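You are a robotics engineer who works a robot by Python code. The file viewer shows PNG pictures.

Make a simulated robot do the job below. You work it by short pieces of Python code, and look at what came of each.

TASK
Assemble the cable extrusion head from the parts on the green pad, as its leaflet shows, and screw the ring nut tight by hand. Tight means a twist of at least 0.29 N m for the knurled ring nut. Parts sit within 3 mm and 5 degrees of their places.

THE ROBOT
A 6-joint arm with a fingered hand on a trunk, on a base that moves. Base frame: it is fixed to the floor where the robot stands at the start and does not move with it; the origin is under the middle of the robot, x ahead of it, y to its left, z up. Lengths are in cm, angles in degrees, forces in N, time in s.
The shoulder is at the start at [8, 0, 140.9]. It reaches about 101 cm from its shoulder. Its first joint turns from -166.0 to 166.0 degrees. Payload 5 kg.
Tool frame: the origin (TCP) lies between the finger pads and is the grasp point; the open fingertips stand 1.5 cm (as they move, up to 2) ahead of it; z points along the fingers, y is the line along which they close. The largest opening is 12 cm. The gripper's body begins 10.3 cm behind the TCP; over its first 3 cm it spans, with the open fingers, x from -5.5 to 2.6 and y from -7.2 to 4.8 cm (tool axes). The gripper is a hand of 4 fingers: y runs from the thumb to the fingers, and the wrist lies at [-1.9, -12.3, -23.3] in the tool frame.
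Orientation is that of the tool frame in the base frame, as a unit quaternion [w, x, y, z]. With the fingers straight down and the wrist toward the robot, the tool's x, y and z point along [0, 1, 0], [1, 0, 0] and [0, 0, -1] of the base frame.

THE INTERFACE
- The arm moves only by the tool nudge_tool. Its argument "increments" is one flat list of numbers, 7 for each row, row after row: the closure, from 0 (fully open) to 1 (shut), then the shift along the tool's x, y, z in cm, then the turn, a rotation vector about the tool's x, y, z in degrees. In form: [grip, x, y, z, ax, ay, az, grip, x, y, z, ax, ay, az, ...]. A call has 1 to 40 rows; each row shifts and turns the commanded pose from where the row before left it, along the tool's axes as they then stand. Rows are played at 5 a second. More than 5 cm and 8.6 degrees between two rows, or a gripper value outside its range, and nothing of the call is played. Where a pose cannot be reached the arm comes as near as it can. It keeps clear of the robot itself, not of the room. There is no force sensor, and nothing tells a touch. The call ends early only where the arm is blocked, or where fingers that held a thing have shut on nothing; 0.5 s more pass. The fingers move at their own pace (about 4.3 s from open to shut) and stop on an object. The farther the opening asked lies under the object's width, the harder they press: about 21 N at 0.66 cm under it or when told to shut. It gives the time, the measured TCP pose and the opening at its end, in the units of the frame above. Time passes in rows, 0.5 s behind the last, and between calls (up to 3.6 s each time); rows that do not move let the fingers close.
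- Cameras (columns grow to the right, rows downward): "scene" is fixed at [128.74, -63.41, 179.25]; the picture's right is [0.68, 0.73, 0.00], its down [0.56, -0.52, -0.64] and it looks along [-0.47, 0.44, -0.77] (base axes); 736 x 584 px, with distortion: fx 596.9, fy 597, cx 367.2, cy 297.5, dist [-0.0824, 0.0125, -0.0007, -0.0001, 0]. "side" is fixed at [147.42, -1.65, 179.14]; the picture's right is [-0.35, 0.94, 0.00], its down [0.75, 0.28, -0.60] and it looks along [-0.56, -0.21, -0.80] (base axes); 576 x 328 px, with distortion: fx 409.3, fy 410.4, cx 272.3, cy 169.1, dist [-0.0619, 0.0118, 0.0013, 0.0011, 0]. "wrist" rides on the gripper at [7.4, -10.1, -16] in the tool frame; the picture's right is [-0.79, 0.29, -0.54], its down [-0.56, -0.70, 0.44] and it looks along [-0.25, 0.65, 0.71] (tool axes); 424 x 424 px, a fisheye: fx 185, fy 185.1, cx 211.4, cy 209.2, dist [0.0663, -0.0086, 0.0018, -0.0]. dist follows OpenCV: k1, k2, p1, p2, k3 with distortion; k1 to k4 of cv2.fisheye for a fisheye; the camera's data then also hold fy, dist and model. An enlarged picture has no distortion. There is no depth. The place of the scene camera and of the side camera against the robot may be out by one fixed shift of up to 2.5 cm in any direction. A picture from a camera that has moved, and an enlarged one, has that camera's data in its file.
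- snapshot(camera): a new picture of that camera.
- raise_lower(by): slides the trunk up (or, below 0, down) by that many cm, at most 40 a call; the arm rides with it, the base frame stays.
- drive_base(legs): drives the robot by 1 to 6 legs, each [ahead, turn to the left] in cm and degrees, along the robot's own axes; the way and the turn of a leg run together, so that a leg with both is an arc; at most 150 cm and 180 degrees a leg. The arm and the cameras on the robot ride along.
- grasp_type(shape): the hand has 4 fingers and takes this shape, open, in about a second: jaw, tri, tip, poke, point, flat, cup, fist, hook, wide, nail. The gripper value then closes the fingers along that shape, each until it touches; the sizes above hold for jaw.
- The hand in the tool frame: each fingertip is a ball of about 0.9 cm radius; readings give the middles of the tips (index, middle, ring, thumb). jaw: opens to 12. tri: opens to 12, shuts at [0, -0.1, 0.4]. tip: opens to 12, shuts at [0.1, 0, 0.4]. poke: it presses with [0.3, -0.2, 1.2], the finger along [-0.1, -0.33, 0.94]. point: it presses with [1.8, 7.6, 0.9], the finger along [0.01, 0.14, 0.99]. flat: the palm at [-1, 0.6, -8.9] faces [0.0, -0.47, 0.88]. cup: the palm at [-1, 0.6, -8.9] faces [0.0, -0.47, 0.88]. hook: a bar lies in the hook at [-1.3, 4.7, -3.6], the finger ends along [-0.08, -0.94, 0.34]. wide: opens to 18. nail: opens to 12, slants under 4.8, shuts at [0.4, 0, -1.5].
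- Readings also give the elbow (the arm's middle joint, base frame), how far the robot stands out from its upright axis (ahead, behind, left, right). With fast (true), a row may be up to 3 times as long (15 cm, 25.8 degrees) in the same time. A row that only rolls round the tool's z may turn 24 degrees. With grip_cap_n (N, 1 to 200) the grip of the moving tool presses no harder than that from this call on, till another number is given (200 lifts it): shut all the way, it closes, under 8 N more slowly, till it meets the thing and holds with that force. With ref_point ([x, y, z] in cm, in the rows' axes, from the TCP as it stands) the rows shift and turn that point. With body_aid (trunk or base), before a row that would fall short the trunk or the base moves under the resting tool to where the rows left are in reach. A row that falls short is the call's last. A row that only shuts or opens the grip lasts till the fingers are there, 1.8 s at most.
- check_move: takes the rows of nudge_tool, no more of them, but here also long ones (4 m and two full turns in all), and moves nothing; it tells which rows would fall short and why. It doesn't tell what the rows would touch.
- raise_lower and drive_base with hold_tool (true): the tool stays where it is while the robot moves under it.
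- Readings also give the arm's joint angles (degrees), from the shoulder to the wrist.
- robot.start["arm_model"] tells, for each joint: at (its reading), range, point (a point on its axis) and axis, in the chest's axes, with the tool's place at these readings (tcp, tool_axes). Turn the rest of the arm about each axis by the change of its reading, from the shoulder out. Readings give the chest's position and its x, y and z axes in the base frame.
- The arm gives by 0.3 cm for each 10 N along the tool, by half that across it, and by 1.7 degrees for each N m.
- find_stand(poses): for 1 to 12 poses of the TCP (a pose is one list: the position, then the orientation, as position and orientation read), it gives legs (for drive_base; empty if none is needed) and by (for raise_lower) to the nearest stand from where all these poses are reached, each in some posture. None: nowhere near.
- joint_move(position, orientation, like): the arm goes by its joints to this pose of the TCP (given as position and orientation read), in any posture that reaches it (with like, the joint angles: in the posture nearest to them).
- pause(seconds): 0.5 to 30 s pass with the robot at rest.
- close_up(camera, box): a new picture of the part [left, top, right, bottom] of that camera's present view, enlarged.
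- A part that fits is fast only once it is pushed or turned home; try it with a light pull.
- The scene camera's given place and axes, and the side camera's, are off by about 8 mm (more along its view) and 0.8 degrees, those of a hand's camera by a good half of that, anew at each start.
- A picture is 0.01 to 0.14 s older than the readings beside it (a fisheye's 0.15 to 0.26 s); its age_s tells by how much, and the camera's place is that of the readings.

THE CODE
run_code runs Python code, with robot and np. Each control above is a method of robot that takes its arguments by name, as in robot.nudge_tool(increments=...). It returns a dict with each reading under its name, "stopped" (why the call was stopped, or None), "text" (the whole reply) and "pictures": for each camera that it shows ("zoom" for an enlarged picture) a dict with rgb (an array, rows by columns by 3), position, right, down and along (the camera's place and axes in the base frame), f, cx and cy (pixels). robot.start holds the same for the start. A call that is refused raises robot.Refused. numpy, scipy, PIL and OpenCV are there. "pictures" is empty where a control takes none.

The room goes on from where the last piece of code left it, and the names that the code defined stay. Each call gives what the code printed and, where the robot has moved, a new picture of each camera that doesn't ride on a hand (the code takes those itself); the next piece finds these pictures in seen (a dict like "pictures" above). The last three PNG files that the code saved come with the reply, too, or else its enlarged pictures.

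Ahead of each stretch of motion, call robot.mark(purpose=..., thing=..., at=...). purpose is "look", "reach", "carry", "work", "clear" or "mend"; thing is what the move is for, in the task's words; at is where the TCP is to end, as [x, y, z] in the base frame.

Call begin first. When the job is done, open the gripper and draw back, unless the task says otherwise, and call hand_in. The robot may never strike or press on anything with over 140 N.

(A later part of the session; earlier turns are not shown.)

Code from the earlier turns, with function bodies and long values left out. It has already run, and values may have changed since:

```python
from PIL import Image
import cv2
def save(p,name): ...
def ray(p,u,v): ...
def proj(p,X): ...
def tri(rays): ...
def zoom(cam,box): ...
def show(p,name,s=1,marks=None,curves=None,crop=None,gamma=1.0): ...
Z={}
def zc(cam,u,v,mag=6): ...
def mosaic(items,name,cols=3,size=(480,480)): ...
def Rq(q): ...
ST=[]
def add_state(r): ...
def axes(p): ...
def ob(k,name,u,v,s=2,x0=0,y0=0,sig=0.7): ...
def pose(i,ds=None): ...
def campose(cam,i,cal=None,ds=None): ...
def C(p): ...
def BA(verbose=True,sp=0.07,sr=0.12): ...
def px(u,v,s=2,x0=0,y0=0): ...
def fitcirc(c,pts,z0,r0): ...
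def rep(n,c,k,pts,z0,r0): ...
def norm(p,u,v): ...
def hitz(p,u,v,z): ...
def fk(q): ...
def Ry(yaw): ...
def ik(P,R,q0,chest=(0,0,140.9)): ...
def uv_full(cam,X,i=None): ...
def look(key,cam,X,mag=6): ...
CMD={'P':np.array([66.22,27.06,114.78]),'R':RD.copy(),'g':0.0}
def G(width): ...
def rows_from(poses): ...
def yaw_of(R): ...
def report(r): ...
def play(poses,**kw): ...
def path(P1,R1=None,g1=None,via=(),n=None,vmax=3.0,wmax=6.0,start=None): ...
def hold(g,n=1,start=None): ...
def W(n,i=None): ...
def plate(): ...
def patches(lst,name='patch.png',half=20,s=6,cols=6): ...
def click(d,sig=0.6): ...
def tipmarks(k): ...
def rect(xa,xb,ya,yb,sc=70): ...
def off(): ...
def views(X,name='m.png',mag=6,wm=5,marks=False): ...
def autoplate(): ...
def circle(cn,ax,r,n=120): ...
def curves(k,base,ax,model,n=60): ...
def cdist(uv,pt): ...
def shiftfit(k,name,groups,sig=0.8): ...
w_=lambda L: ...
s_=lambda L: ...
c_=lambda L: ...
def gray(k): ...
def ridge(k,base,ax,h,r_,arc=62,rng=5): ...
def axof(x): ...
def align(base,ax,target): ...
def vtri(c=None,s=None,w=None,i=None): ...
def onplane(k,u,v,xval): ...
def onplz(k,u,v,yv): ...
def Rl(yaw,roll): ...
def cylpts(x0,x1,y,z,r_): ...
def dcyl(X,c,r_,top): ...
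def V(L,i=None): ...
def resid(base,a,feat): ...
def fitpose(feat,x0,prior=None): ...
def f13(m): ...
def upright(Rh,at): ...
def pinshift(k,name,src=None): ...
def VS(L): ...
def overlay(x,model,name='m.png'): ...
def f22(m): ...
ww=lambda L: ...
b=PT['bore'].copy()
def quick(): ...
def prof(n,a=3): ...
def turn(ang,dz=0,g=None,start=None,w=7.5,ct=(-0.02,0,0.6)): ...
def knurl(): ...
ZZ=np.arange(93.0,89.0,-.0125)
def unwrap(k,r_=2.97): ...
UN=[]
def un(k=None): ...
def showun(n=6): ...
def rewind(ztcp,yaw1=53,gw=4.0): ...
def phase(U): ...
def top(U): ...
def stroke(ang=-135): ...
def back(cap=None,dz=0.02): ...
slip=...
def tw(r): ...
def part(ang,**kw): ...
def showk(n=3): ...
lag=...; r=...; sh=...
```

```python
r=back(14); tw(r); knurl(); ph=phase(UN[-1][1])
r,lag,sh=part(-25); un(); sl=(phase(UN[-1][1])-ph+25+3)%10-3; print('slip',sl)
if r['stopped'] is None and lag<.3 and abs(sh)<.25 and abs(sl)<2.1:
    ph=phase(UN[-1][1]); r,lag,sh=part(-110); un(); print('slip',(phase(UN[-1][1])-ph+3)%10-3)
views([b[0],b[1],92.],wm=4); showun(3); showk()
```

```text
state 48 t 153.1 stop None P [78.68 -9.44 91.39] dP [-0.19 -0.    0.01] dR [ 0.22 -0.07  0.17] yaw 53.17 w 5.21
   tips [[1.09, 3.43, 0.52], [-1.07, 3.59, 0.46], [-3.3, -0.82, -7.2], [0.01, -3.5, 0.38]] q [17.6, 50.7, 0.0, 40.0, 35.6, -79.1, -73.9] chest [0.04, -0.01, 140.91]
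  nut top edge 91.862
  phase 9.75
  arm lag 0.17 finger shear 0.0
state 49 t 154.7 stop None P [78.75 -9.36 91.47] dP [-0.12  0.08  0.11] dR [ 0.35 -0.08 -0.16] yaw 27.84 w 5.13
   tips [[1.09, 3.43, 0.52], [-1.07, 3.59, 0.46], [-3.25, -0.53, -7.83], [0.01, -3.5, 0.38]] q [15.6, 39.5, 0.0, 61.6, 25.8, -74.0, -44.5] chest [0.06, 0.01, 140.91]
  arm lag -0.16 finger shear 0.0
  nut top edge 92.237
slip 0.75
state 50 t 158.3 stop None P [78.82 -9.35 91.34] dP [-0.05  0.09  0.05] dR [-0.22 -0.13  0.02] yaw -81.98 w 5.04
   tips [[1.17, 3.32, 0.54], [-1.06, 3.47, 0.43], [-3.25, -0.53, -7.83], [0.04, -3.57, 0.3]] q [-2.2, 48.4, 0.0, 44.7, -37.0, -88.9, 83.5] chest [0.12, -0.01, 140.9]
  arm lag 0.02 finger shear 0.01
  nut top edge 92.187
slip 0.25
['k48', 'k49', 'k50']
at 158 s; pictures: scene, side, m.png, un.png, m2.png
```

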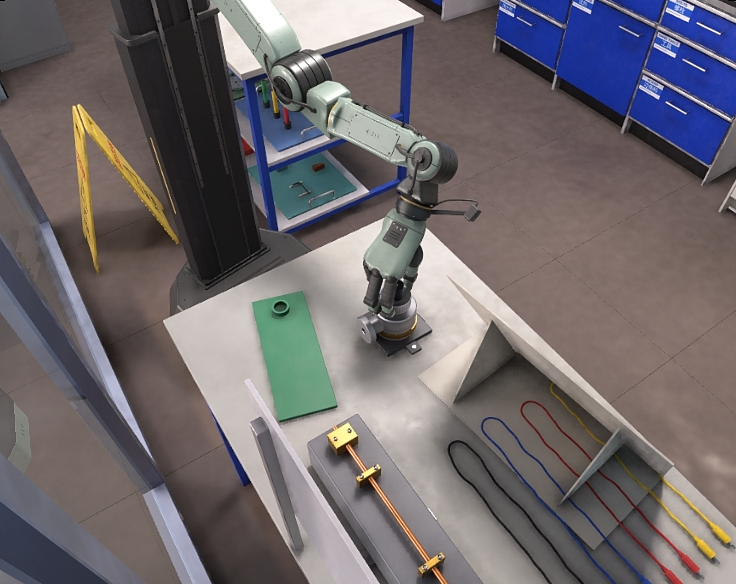

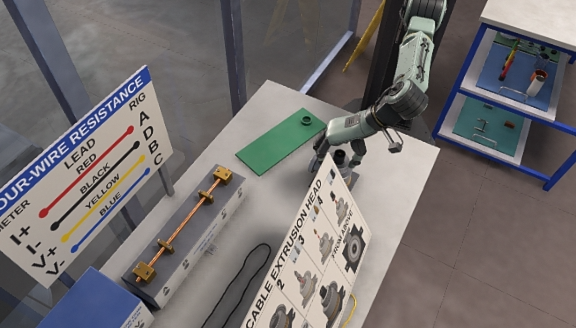

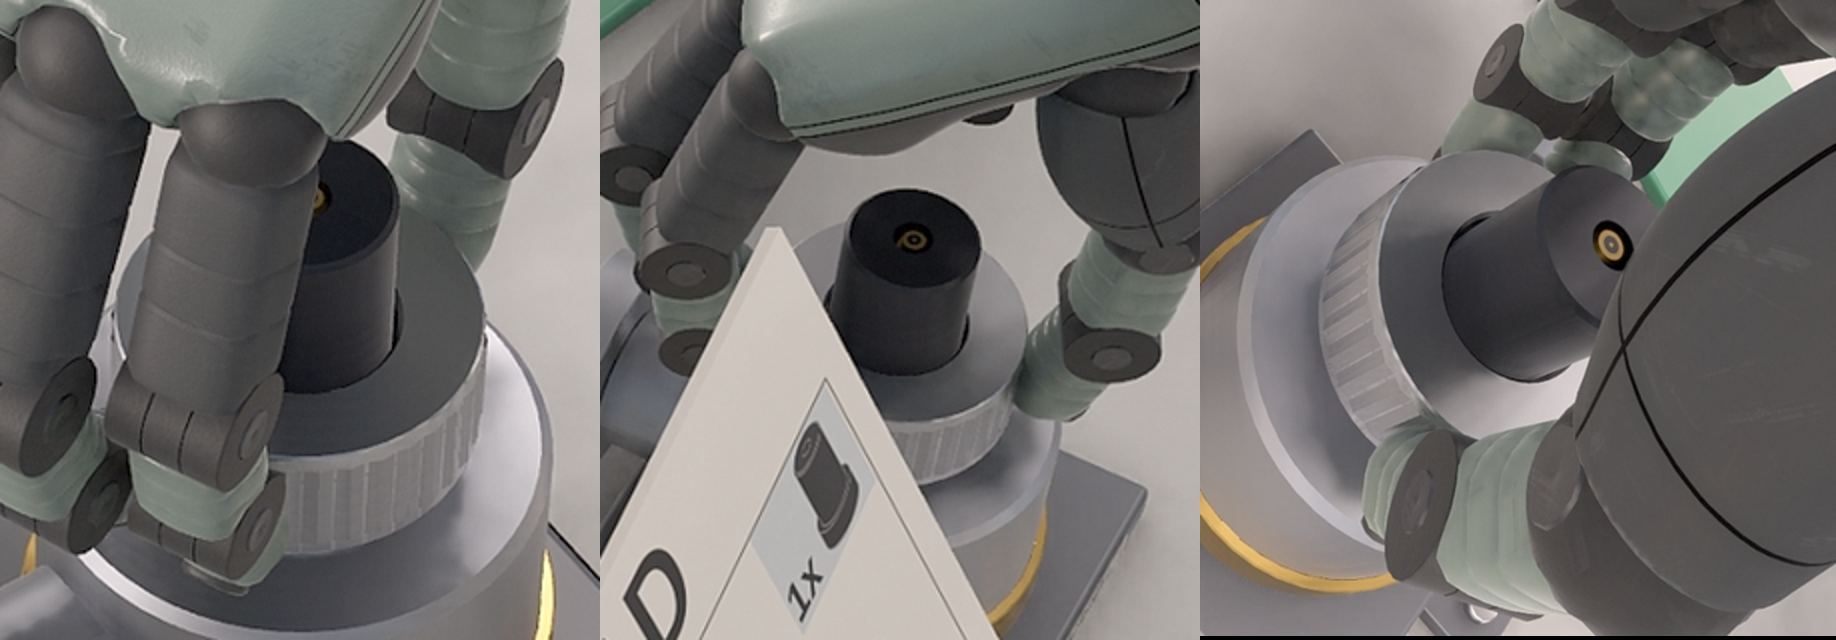

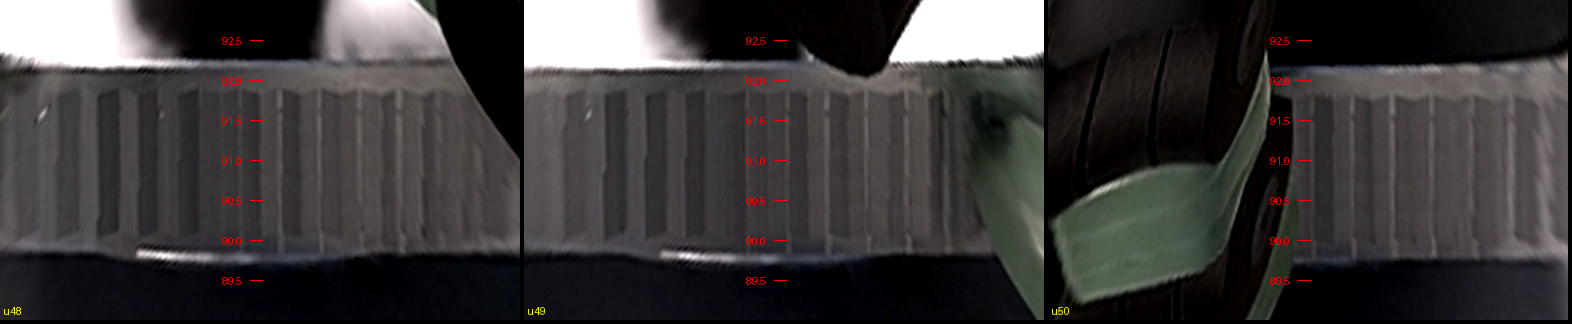

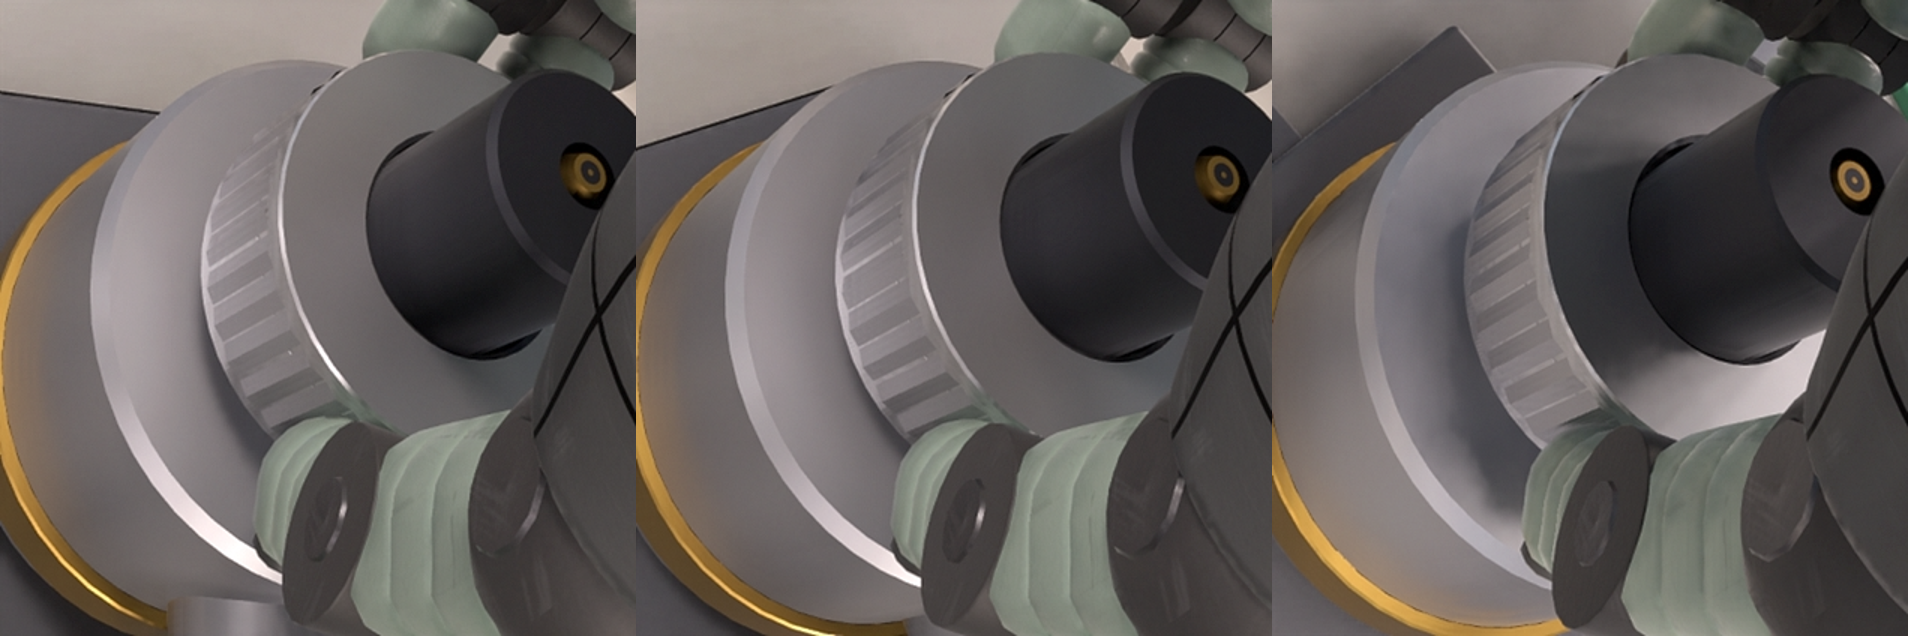

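```python
r=back(dz=0.12); tw(r); knurl(); ph=phase(UN[-1][1])
r,lag,sh=part(-75)
if r['stopped'] is None and lag<.35 and abs(sh)<.25:
    r,lag,sh=part(-60); un(); print('slip',(phase(UN[-1][1])-ph+135+3)%10-3)
views([b[0],b[1],92.],wm=4); showun(3); showk()
```

```text
state 51 t 163.9 stop None P [78.69 -9.48 91.62] dP [-0.18 -0.04  0.21] dR [-0.07  0.15  0.02] yaw 53.02 w 5.04
   tips [[1.2, 3.37, 0.47], [-1.15, 3.61, 0.54], [-3.4, -0.82, -7.18], [-0.07, -3.45, 0.41]] q [17.5, 50.6, 0.0, 40.6, 35.3, -79.6, -73.4] chest [-0.02, 0.01, 140.8]
  nut top edge 91.787
  phase 5.5
  arm lag 0.02 finger shear 0.1
state 52 t 166.7 stop None P [78.85 -9.24 91.47] dP [-0.02  0.2   0.11] dR [-0.19 -0.13 -0.17] yaw -22.17 w 5.01
   tips [[1.2, 3.37, 0.47], [-1.1, 3.46, 0.49], [-3.28, -0.56, -7.86], [0.14, -3.46, 0.32]] q [6.4, 32.7, 0.0, 74.1, -10.0, -71.0, 15.9] chest [0.03, 0.06, 140.89]
  arm lag -0.17 finger shear -0.09
state 53 t 169.0 stop None P [78.98 -9.34 91.61] dP [0.11 0.1  0.3 ] dR [-0.07 -0.58 -0.2 ] yaw -82.2 w 5.02
   tips [[1.2, 3.37, 0.47], [-1.1, 3.46, 0.49], [-3.34, -0.57, -7.8], [0.12, -3.54, 0.35]] q [-2.1, 48.2, 0.0, 45.3, -36.8, -88.9, 83.6] chest [0.04, 0.04, 140.89]
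  arm lag -0.2 finger shear -0.07
  nut top edge 92.112
slip -0.25
['k51', 'k52', 'k53']
at 169 s; pictures: scene, side, m.png, un.png, m2.png
```

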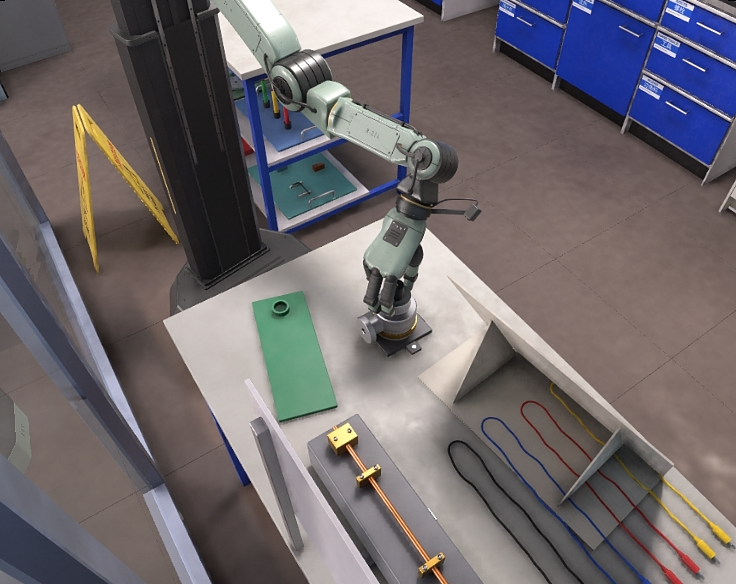

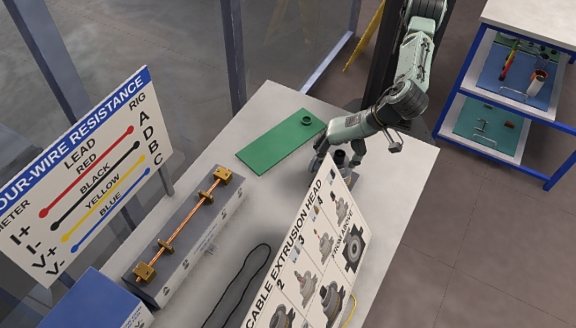

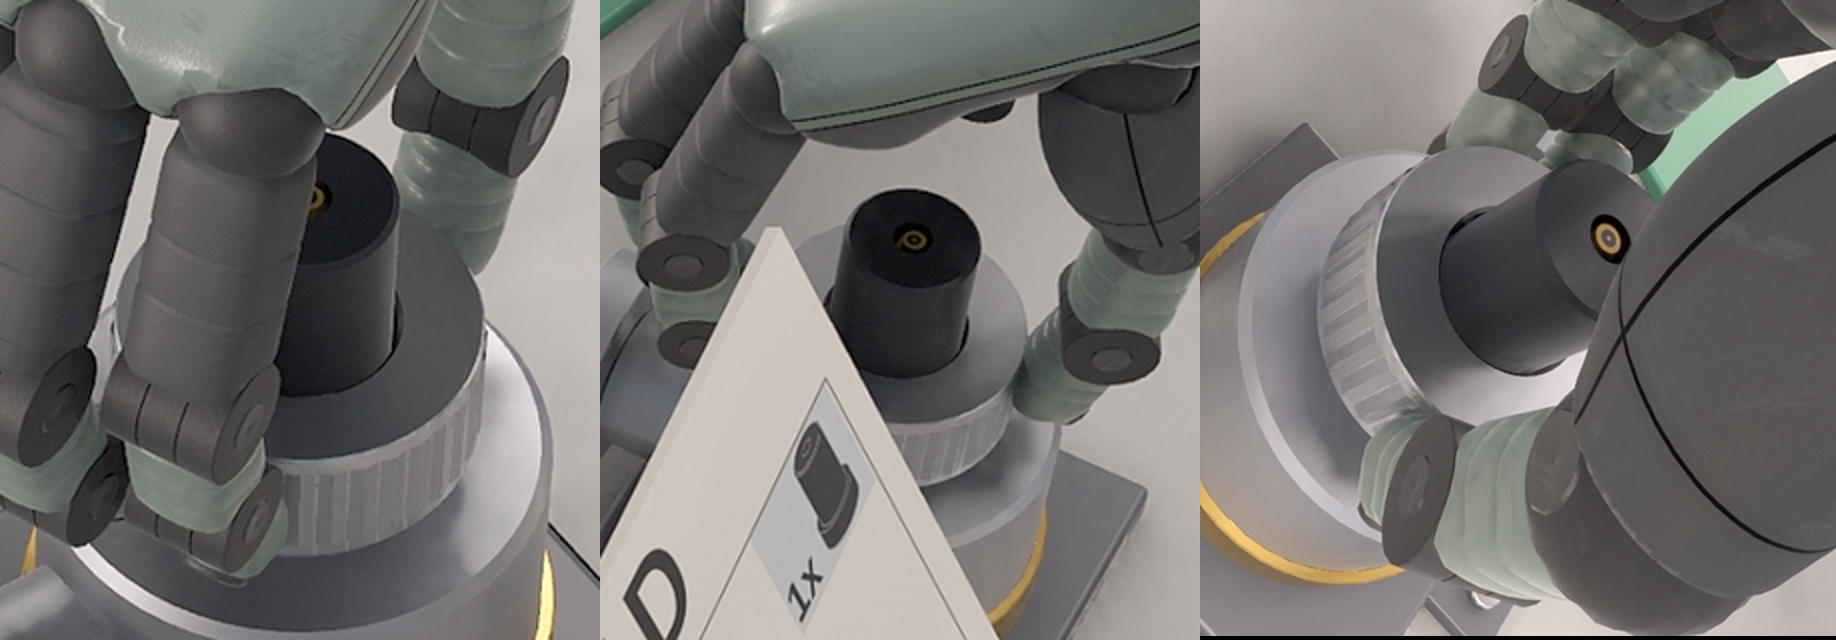

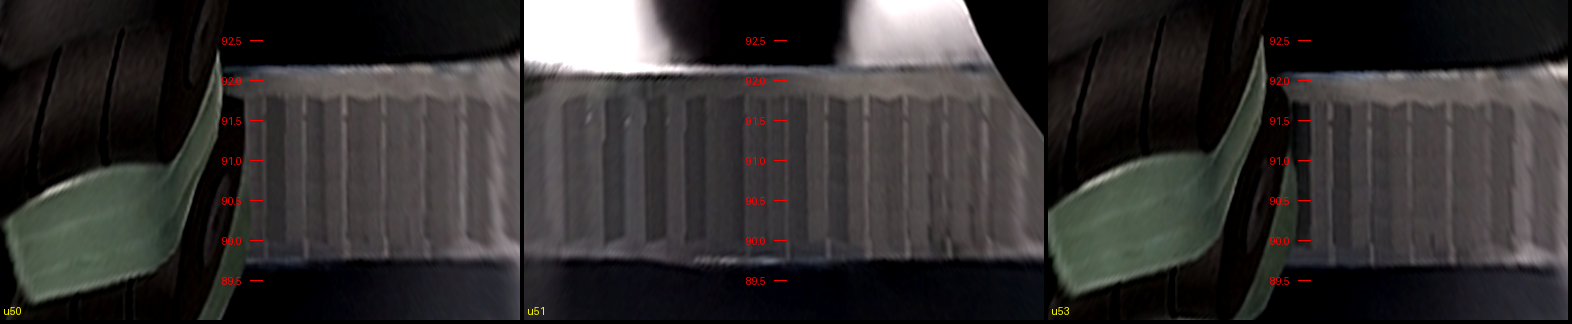

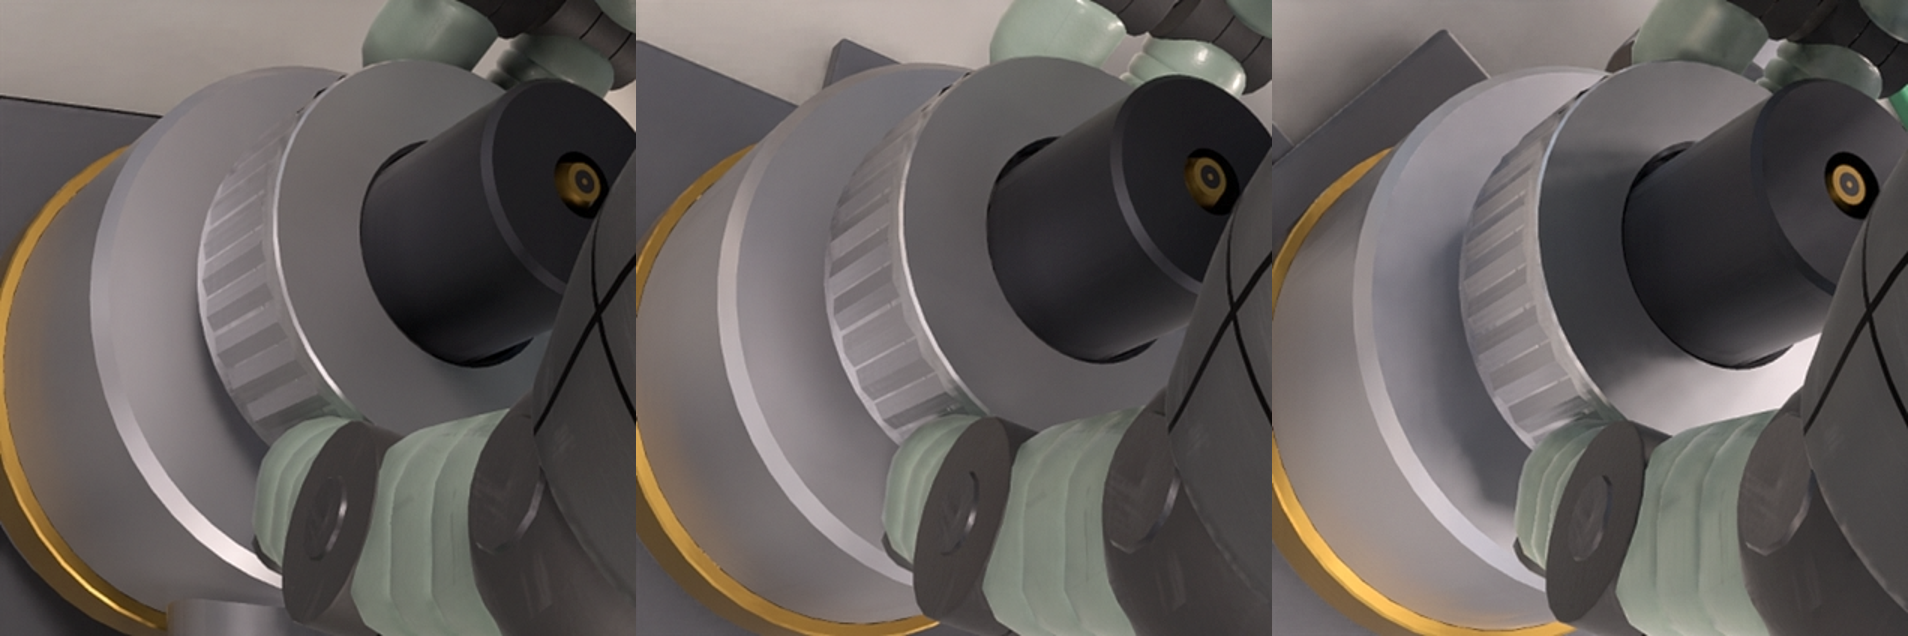

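```python
r=back(); tw(r); knurl(); ph=phase(UN[-1][1]); tot=0
for a in (-35,-50,-50):
    r,lag,sh=part(a); tot+=a
    if tot in(-35,-135): un(); print('slip',(phase(UN[-1][1])-ph-tot+3)%10-3)
    if r['stopped'] is not None or lag>.35 or sh>.22: break
views([b[0],b[1],92.],wm=4); showun(3); showk()
```

```text
state 54 t 174.7 stop None P [78.57 -9.38 91.42] dP [-0.3   0.06  0.09] dR [ 0.04  0.47 -0.09] yaw 52.91 w 5.12
   tips [[1.07, 3.38, 0.46], [-1.1, 3.65, 0.5], [-3.35, -0.83, -7.2], [0.05, -3.53, 0.36]] q [17.5, 50.8, 0.0, 40.1, 35.2, -79.3, -73.4] chest [-0.01, 0.01, 140.89]
  nut top edge 91.712
  phase 0.25
  arm lag -0.09 finger shear -0.07
state 55 t 176.6 stop None P [78.63 -9.41 91.43] dP [-0.24  0.03  0.12] dR [ 0.23  0.12 -0.18] yaw 17.82 w 5.0
   tips [[1.07, 3.38, 0.46], [-1.15, 3.6, 0.46], [-3.27, -0.63, -7.8], [0.05, -3.53, 0.36]] q [14.2, 36.8, 0.0, 66.7, 19.7, -72.0, -32.7] chest [0.01, 0.05, 140.79]
  arm lag -0.18 finger shear -0.09
  nut top edge 92.075
slip 1.75
state 56 t 178.9 stop None P [78.49 -9.96 91.44] dP [-0.38 -0.52  0.17] dR [-0.2  -0.11  0.41] yaw -31.59 w 4.87
   tips [[1.13, 3.47, 0.43], [-1.18, 3.09, 0.48], [-3.32, -0.53, -7.79], [-0.52, -3.55, 0.32]] q [4.9, 33.2, 0.0, 72.9, -16.5, -72.8, 26.7] chest [-0.18, -0.12, 140.88]
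  arm lag 0.41 finger shear 0.5
['k54', 'k55', 'k56']
at 179 s; pictures: scene, side, m.png, un.png, m2.png
```

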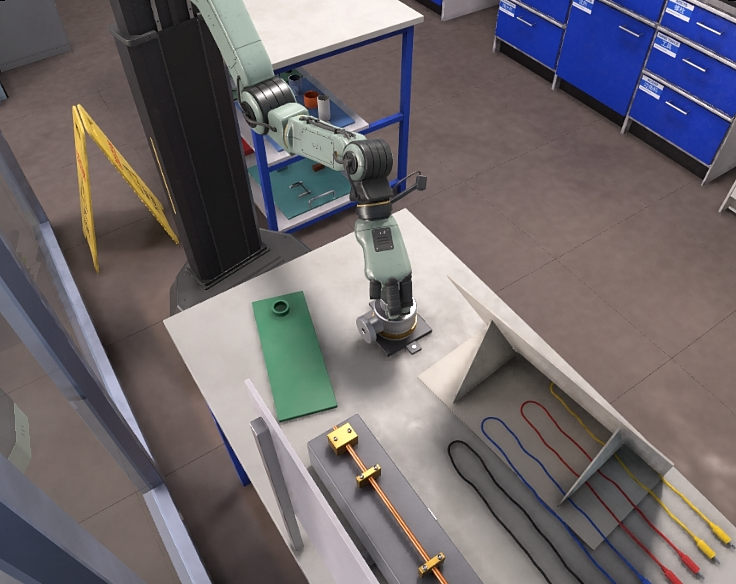

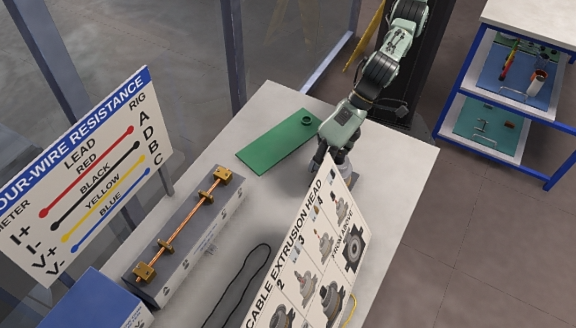

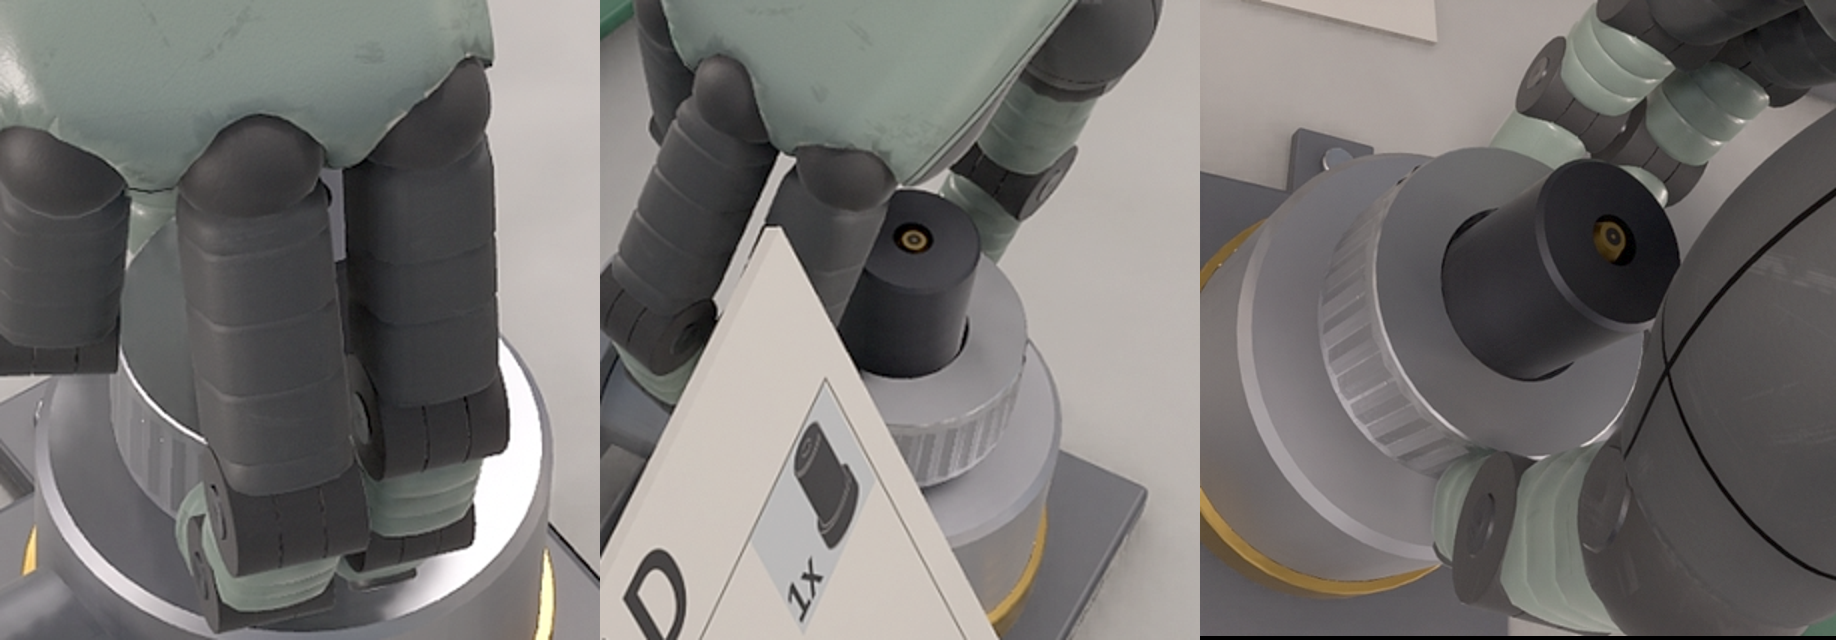

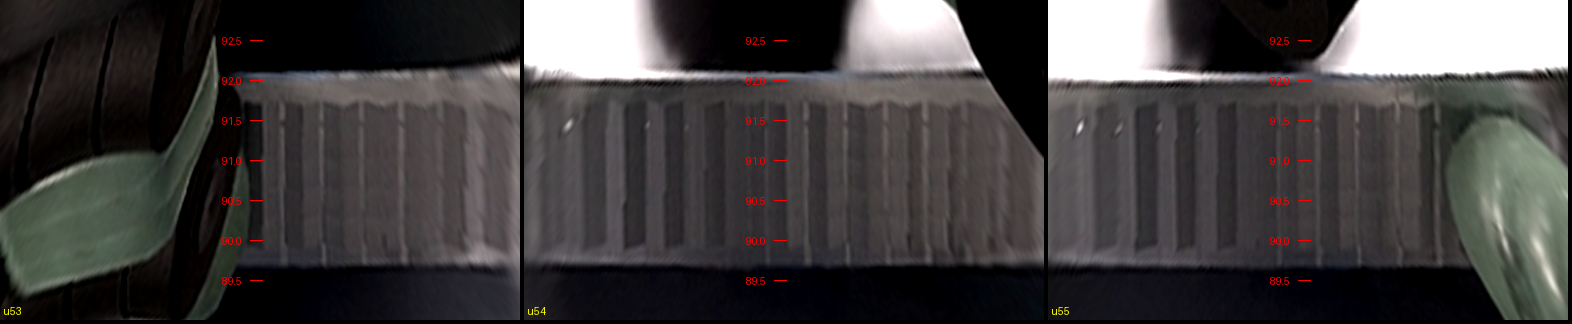

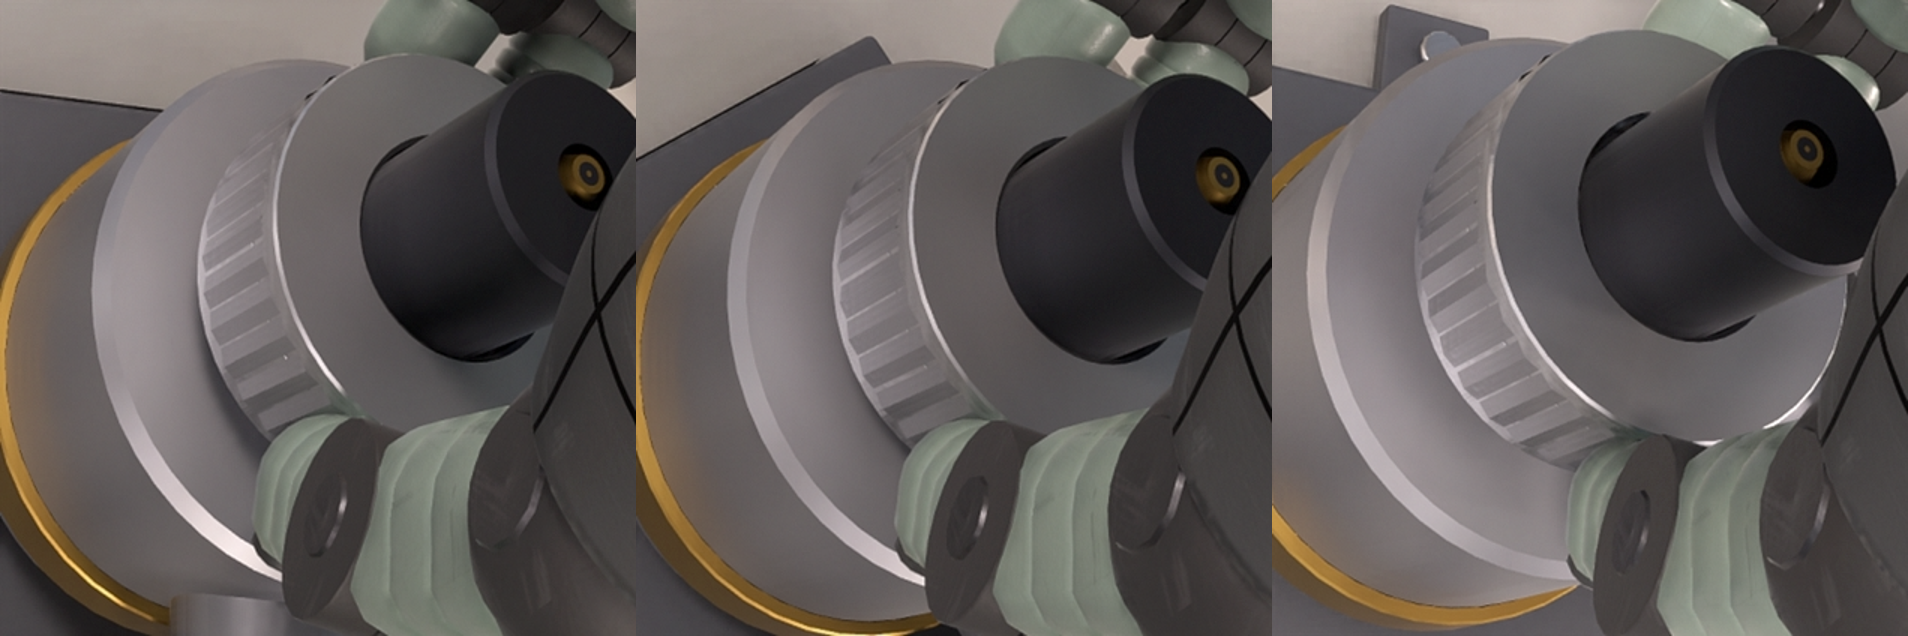

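```python
AZ2=np.arange(-10,80,.25); US=[]
def uns():
    k=f'v{len(ST)-1}'; look(k,'side',[b[0],b[1],92.])
    A,H_=np.meshgrid(np.radians(AZ2),ZZ[40:]); X=np.stack([b[0]+2.97*np.cos(A),b[1]+2.97*np.sin(A),H_],-1); uv=proj(C(k),X).astype(np.float32)
    U=cv2.remap(Z[k]['rgb'],uv[...,0],uv[...,1],cv2.INTER_CUBIC); US.append((k,U))
    g=U[(ZZ[40:]<91.4)&(ZZ[40:]>90.2)].astype(float).mean((0,2)); g=g-cv2.GaussianBlur(g[None],(0,1),20)[0]; m=(AZ2>=15)&(AZ2<55)
    c_=(g[m]*np.exp(2j*np.pi*AZ2[m]/10)).mean(); print('  side knurl phase',round(np.angle(c_)/2/np.pi*10%10,2),'amp',round(abs(c_),2))
def showus(n=8):
    mosaic([Image.fromarray(np.clip((U.astype(float)-40)*1.8,0,255).astype(np.uint8)) for k,U in US[-n:]],'us.png',4,(364,284))
uns()
P_,R_=CMD['P'].copy(),CMD['R'].copy()
r=play([(P_,R_,G(6.8)),(P_,R_,G(6.8)),(P_,R_,G(3.5)),(P_,R_,G(3.5)),(P_,R_,G(3.5))],grip_cap_n=200); tw(r); uns(); knurl()
r=play(turn(-8,0,ct=(0,0,0),w=2)); tw(r); uns(); knurl()
views([b[0],b[1],92.],wm=4); showus(); showk()
```

```text
side knurl phase 5.38 amp 5.23
state 57 t 182.5 stop None P [78.7  -9.48 91.34] dP [-0.17 -0.04  0.07] dR [0.   0.   0.15] yaw -31.85 w 4.98
   tips [[1.18, 3.58, 0.48], [-1.22, 3.39, 0.49], [-3.32, -0.53, -7.79], [-0.02, -3.5, 0.29]] q [4.5, 33.5, 0.0, 72.5, -16.9, -72.8, 27.6] chest [-0.02, -0.04, 140.84]
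  arm lag 0.15 finger shear -0.0
  side knurl phase 6.27 amp 5.26
state 58 t 184.0 stop None P [78.73 -9.49 91.28] dP [-0.14 -0.05  0.01] dR [-0.06 -0.15  0.67] yaw -39.33 w 4.89
   tips [[1.29, 3.34, 0.48], [-1.11, 3.57, 0.45], [-3.32, -0.53, -7.79], [-0.45, -3.44, 0.26]] q [2.9, 34.3, 0.0, 70.9, -21.7, -74.8, 36.4] chest [0.02, -0.03, 140.84]
  arm lag 0.67 finger shear 0.54
  side knurl phase 5.79 amp 4.43
['k56', 'k57', 'k58']
at 184 s; pictures: scene, side, m.png, us.png, m2.png
```

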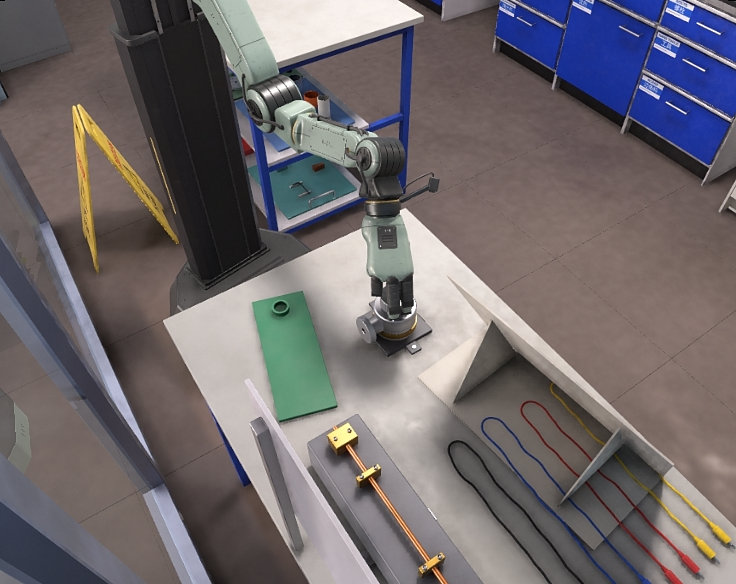

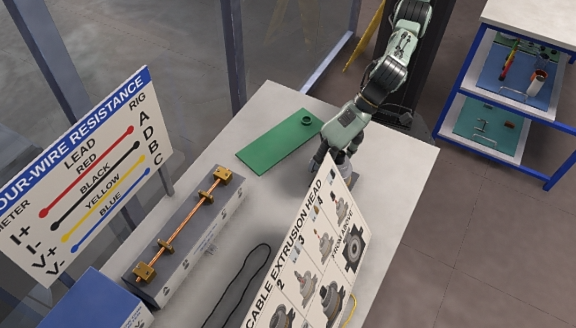

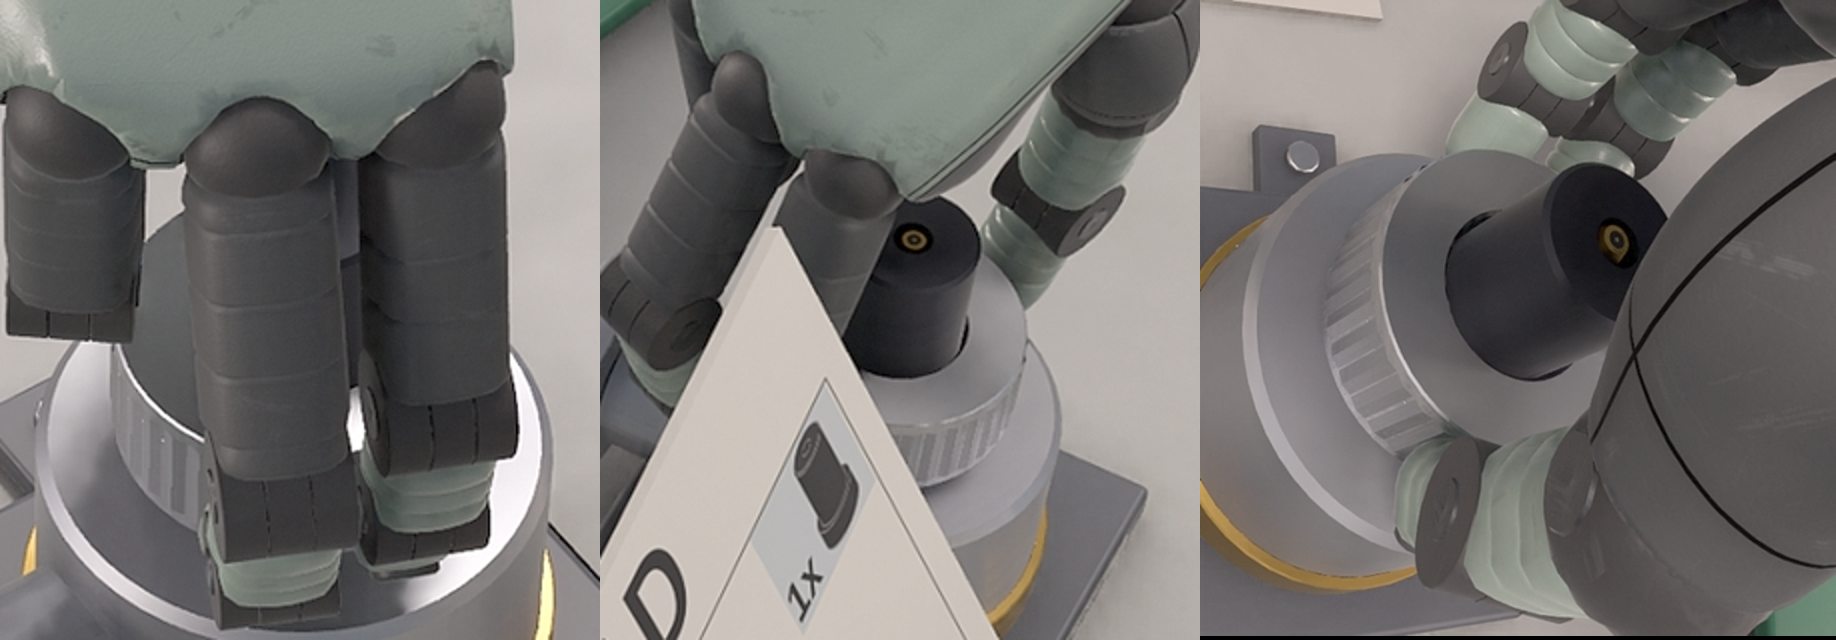

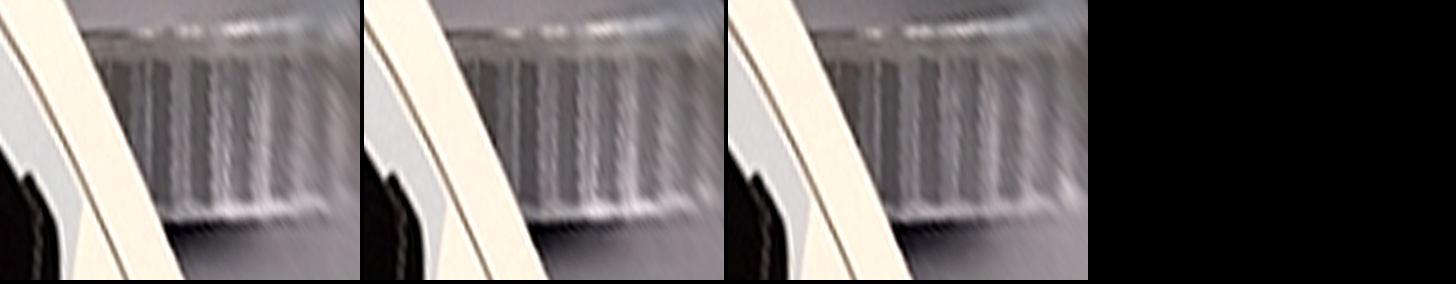

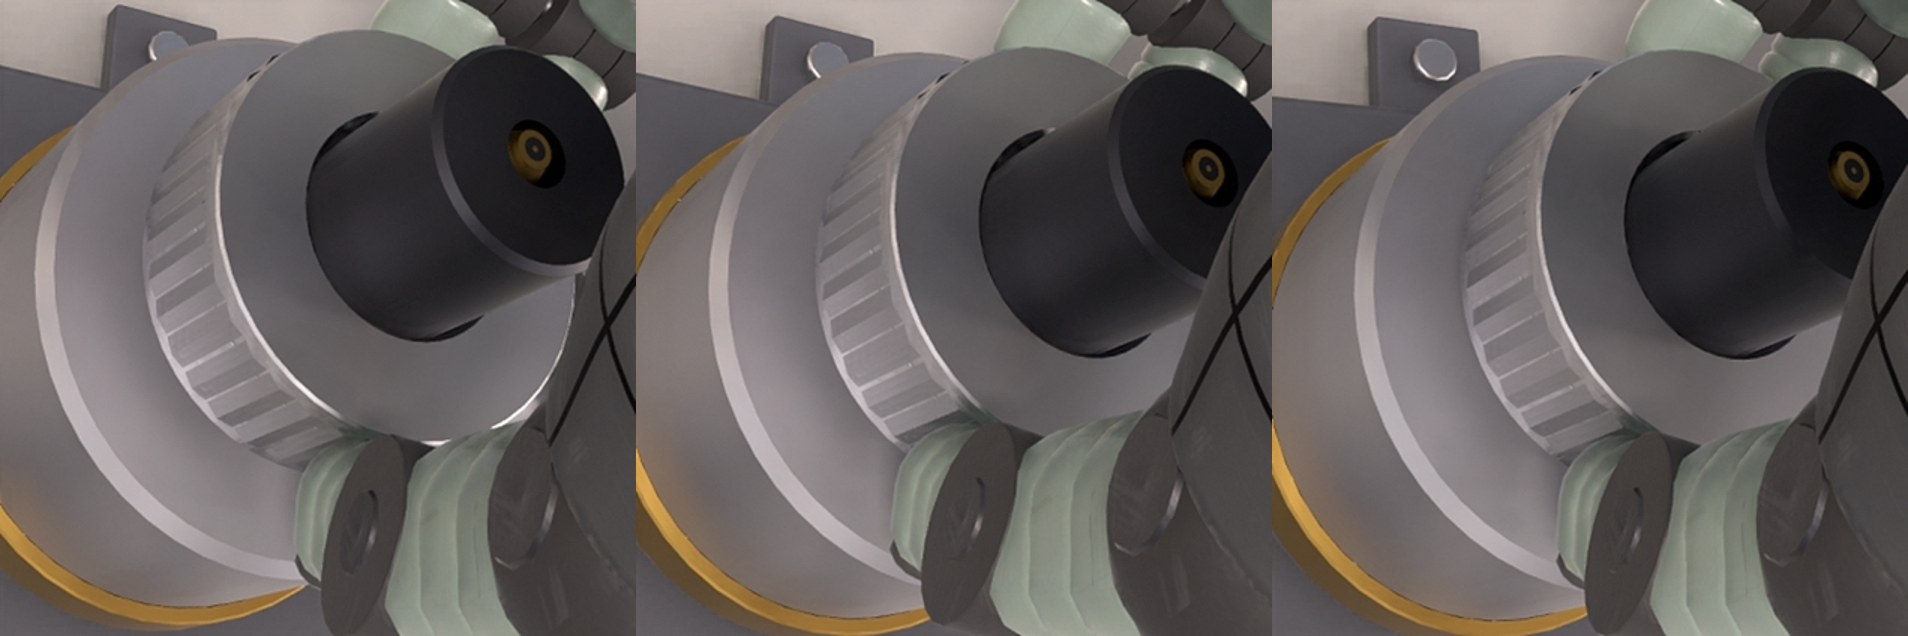

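```python
r=play(turn(-7,0,ct=(0,0,0),w=2)); tw(r); uns(); knurl()
views([b[0],b[1],92.],wm=4); showus(); showk()
```

```text
state 59 t 185.3 stop None P [78.57 -9.53 91.31] dP [-0.3  -0.09  0.04] dR [ 0.15 -0.06  1.16] yaw -45.84 w 4.73
   tips [[1.2, 3.51, 0.45], [-1.22, 3.28, 0.46], [-3.32, -0.53, -7.79], [-0.31, -3.5, 0.3]] q [2.0, 35.5, 0.0, 68.8, -25.2, -77.0, 43.5] chest [-0.08, 0.04, 140.78]
  arm lag 1.16 finger shear 0.3
  side knurl phase 2.76 amp 4.34
['k57', 'k58', 'k59']
at 185 s; pictures: scene, side, m.png, us.png, m2.png
```

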